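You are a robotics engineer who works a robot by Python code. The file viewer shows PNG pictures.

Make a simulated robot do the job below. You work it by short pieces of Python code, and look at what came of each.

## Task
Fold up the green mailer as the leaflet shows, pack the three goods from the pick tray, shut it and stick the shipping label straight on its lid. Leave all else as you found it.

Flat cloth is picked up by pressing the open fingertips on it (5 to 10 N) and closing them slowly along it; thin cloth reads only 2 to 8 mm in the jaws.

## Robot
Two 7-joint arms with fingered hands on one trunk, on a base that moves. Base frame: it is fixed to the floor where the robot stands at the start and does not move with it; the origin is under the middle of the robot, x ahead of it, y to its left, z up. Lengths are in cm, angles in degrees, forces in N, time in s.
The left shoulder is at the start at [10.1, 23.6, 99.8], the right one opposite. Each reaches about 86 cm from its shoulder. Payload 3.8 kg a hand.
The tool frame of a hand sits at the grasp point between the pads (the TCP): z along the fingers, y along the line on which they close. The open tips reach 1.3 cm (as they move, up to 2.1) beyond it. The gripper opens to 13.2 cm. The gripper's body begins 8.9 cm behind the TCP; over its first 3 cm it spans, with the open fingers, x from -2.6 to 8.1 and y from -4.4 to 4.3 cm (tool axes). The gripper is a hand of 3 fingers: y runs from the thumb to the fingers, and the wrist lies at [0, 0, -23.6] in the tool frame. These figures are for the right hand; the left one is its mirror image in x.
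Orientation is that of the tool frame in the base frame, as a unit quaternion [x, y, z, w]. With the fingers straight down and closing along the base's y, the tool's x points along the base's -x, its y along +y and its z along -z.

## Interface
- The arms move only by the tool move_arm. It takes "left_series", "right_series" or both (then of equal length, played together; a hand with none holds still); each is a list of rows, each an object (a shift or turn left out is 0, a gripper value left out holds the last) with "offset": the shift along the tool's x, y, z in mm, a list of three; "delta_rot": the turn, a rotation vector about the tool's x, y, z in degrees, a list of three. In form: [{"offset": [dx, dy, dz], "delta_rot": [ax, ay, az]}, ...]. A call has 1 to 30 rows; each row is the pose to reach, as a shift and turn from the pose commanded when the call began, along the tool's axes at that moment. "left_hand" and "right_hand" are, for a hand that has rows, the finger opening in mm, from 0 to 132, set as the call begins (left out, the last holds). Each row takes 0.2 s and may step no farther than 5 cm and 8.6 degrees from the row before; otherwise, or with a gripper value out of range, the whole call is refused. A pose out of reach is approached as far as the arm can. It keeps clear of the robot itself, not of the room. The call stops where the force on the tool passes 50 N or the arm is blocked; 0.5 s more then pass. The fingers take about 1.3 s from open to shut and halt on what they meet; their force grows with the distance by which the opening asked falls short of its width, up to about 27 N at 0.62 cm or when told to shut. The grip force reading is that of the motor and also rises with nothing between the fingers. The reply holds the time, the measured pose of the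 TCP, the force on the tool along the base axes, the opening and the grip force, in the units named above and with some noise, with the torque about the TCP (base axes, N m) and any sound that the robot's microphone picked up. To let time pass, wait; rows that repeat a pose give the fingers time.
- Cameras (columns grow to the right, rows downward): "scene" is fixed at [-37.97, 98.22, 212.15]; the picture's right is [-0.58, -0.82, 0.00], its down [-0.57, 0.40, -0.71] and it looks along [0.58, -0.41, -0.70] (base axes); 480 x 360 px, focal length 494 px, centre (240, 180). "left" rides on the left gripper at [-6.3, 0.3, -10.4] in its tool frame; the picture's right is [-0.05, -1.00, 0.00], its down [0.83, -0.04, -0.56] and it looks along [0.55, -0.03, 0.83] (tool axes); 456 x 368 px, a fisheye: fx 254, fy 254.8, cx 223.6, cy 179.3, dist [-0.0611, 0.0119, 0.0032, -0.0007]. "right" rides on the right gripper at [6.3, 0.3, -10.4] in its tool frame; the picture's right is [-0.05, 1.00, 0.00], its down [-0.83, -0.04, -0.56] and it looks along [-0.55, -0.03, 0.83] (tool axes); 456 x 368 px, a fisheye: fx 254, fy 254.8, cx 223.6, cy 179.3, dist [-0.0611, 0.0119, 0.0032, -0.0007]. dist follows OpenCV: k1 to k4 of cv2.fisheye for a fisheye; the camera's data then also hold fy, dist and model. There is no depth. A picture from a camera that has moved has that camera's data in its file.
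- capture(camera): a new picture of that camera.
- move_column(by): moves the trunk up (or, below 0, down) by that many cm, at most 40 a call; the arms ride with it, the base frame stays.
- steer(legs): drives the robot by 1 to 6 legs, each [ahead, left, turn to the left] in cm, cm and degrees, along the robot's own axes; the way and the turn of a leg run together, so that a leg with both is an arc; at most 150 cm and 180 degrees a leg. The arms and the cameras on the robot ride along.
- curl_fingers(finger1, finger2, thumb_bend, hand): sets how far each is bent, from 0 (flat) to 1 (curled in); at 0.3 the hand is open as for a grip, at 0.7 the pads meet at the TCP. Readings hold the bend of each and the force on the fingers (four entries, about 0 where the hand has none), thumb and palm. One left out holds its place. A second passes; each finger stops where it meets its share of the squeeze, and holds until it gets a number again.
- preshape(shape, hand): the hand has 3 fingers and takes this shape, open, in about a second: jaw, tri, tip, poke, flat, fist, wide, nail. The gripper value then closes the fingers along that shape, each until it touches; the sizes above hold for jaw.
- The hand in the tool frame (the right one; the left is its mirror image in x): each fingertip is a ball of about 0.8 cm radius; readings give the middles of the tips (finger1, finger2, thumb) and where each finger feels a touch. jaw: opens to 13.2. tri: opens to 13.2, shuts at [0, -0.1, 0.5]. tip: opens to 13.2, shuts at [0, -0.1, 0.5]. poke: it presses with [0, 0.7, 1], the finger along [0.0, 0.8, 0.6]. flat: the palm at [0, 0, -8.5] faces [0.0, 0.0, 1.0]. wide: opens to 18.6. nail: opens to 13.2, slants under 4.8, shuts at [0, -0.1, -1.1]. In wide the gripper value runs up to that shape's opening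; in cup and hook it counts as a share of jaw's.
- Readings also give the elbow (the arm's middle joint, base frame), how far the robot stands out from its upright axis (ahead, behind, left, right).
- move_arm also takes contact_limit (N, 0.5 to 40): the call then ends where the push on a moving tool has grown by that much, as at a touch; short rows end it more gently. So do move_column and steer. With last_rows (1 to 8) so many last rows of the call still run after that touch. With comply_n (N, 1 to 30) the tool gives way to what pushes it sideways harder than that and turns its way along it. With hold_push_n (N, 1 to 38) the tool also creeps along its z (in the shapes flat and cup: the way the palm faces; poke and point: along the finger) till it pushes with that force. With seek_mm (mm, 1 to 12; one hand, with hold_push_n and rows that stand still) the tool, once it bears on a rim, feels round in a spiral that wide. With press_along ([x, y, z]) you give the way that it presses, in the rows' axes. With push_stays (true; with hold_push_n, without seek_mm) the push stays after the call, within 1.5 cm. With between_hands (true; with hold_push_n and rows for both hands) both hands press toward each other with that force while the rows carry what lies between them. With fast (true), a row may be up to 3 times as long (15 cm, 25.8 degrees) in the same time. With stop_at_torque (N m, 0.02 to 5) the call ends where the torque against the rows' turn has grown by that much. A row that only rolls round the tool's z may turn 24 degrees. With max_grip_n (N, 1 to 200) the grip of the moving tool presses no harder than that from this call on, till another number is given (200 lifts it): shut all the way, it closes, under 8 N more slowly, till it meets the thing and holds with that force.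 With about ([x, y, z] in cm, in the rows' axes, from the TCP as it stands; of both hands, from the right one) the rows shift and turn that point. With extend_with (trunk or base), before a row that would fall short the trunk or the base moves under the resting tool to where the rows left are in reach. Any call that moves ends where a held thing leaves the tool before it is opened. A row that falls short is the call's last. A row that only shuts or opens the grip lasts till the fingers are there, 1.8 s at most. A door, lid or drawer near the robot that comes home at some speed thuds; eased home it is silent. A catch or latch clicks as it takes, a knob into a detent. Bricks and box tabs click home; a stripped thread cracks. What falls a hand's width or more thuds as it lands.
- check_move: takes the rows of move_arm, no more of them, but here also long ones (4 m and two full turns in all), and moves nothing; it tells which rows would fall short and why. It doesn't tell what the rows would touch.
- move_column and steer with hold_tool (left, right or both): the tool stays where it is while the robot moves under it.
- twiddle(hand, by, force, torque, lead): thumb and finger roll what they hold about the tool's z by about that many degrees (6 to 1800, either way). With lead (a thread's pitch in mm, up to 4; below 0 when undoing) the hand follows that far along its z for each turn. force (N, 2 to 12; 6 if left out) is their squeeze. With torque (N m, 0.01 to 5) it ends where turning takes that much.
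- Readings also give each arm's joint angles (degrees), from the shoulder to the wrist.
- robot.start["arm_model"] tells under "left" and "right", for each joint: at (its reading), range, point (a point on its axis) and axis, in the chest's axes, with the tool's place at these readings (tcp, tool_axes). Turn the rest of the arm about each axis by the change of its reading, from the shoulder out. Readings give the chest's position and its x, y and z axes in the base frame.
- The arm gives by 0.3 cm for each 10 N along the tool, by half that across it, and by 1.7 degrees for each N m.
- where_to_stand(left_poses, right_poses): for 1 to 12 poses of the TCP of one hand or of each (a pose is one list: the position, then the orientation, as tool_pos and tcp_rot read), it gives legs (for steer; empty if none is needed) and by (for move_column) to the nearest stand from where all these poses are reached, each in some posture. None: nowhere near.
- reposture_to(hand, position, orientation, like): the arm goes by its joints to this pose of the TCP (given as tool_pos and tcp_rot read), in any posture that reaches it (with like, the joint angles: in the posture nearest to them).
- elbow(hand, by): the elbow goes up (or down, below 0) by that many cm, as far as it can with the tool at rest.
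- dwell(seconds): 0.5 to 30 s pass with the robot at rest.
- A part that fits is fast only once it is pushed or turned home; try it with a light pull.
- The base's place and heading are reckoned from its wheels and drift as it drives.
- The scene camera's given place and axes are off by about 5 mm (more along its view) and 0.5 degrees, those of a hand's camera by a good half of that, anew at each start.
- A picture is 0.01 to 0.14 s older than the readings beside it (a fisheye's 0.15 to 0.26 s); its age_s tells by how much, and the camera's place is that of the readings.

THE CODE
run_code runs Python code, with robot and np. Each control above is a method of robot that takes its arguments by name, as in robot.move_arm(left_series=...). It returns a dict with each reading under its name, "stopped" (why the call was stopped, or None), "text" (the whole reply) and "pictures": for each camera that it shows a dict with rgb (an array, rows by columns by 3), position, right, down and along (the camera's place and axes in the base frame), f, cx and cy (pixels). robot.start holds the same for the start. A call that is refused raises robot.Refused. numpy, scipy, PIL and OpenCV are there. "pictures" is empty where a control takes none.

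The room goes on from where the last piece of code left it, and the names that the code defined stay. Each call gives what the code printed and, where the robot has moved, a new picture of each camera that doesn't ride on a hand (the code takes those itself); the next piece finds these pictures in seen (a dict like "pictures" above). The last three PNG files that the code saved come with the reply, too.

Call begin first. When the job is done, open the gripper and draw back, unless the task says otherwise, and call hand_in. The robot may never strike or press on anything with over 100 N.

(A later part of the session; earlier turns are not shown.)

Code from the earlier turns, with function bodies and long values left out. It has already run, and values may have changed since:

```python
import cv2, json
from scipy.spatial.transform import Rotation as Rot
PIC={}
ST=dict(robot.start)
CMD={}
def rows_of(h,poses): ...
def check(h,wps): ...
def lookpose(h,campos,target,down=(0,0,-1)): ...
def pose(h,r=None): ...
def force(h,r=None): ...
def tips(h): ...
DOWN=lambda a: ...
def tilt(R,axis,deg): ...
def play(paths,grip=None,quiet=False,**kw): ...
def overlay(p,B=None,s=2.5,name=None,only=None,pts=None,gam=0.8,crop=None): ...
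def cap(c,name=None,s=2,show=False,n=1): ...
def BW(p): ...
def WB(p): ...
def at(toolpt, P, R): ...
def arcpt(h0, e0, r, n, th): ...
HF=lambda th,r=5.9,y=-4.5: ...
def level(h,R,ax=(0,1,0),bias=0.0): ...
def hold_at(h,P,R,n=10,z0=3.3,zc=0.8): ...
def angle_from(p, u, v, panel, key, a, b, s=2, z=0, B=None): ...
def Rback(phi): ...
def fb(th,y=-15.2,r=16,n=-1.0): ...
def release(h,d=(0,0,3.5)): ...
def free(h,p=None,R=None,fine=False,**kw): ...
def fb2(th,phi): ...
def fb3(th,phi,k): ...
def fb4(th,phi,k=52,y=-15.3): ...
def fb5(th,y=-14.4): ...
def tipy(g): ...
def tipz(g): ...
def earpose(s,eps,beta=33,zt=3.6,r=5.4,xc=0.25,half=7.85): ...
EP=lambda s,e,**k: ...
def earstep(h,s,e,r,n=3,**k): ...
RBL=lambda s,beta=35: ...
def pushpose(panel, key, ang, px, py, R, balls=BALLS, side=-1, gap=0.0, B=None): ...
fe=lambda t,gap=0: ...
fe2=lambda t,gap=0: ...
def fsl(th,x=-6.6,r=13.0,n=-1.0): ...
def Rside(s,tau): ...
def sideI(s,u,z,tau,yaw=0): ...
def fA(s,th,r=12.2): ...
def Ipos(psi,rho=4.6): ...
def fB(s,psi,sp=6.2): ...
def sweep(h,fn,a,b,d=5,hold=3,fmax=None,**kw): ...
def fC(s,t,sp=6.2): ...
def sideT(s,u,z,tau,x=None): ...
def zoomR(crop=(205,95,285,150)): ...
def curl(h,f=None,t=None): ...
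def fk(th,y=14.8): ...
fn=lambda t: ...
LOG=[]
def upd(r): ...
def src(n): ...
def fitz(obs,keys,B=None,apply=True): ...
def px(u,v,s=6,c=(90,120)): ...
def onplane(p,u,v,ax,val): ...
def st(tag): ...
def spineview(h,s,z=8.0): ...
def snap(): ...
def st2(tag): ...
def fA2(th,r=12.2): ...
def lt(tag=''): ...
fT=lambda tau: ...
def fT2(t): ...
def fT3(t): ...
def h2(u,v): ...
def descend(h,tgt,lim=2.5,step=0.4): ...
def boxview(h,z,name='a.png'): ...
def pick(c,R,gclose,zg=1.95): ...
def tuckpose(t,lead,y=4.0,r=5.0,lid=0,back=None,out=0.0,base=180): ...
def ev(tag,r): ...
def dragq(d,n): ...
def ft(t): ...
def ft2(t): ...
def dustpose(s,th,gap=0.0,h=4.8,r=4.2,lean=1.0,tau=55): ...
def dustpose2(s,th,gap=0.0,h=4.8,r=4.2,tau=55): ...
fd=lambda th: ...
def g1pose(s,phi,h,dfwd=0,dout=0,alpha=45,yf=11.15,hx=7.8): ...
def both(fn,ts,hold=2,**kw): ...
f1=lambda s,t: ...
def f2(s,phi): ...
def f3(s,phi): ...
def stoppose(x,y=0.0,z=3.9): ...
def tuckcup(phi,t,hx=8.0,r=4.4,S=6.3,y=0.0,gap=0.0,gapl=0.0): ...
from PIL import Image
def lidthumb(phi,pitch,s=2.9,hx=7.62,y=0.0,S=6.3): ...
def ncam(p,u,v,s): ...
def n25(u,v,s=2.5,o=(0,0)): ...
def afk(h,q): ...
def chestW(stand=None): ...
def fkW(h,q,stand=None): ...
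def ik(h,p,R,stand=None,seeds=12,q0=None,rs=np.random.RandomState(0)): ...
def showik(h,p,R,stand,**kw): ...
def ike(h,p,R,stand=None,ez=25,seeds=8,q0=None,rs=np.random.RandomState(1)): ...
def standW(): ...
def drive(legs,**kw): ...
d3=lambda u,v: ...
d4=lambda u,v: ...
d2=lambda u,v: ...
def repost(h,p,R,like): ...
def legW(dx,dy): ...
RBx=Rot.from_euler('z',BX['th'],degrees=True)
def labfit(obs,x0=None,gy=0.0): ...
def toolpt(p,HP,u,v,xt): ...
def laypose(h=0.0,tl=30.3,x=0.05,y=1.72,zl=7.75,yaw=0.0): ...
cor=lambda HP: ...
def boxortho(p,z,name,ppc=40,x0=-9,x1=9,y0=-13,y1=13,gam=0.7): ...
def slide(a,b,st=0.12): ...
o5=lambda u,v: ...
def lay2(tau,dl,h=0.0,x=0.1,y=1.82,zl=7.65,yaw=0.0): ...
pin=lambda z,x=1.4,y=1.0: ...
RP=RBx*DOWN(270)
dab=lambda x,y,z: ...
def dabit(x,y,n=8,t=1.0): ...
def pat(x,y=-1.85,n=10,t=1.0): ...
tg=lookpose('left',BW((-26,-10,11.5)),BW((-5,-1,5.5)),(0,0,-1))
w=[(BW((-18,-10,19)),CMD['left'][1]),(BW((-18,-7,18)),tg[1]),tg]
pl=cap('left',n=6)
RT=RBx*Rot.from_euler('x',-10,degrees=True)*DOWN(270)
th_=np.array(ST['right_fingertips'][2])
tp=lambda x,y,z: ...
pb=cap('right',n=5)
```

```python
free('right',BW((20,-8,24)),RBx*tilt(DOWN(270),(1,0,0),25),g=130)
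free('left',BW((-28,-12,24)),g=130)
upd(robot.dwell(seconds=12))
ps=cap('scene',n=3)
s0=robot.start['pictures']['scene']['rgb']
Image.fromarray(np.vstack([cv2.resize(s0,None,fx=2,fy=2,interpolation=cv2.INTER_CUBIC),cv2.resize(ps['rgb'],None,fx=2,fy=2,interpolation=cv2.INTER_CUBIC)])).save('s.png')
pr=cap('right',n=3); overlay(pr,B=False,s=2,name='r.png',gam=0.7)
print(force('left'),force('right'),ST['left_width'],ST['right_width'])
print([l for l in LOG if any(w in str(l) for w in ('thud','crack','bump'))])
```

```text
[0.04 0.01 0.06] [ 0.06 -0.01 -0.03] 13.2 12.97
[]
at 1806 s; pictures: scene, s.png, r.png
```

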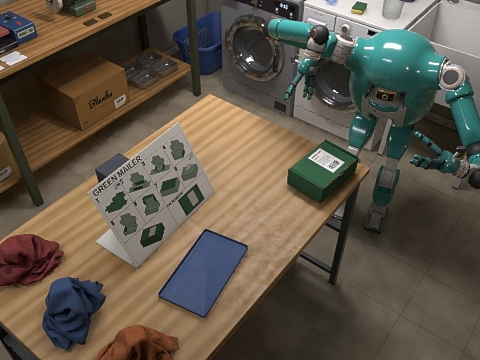

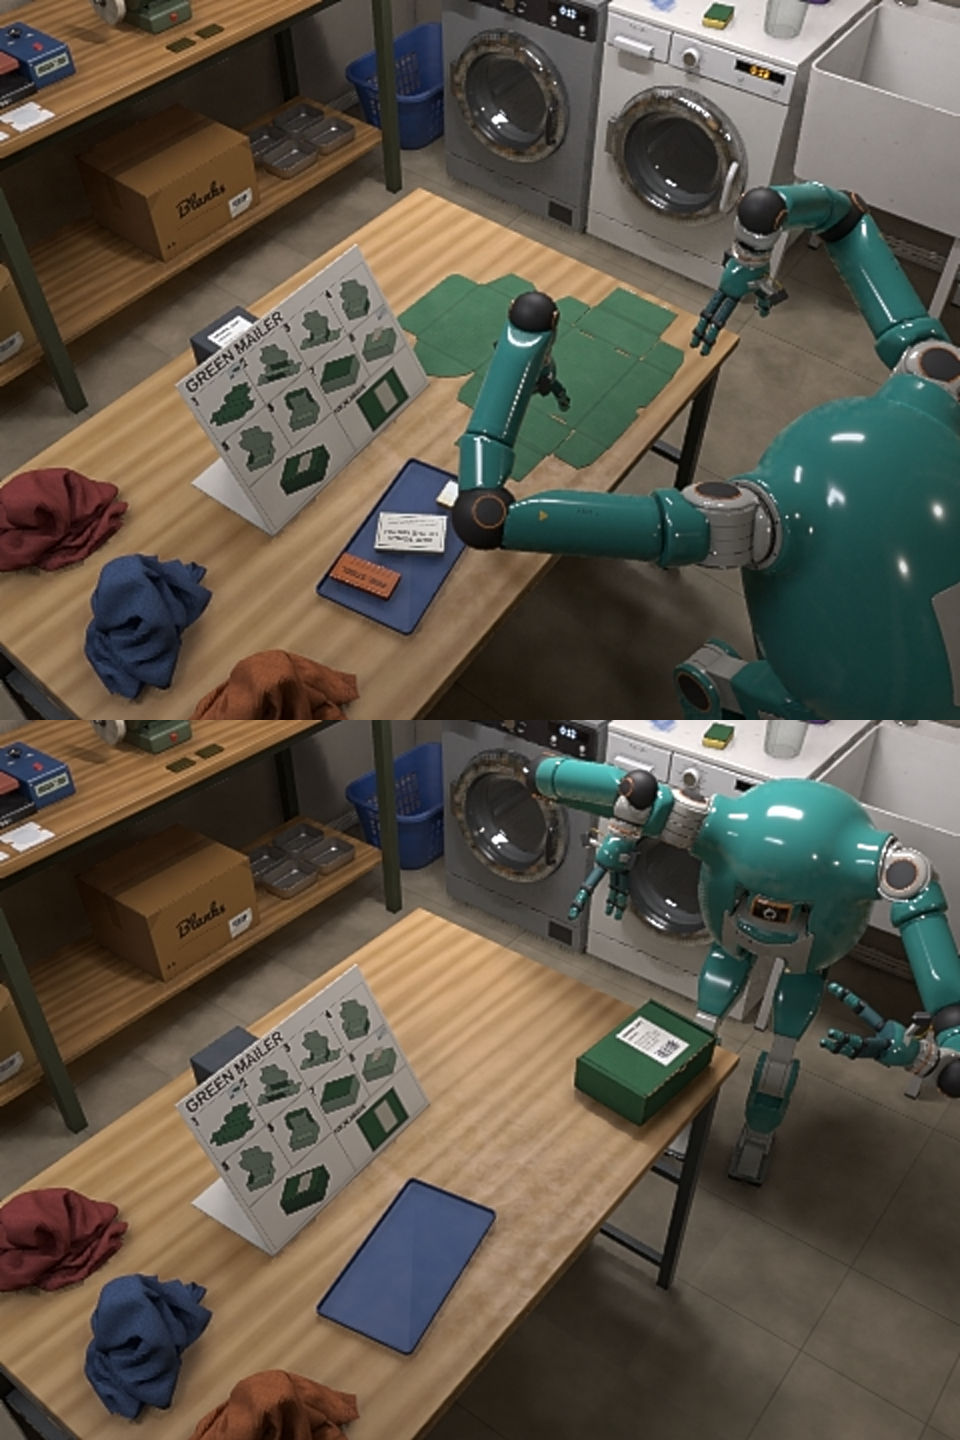

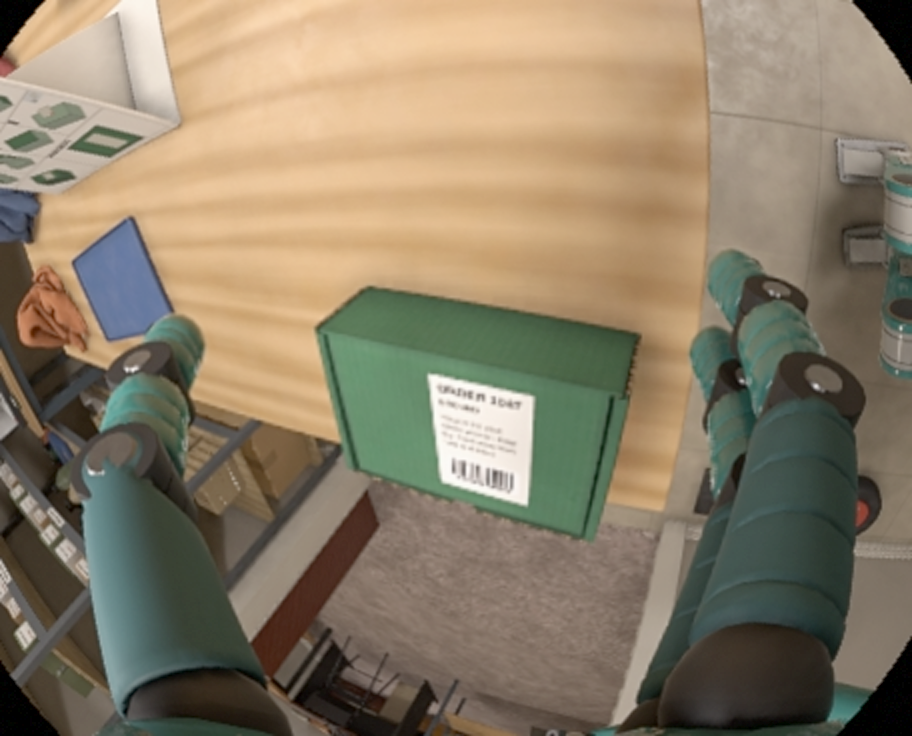

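Request:
hand_in()

```text
Handed in.
```

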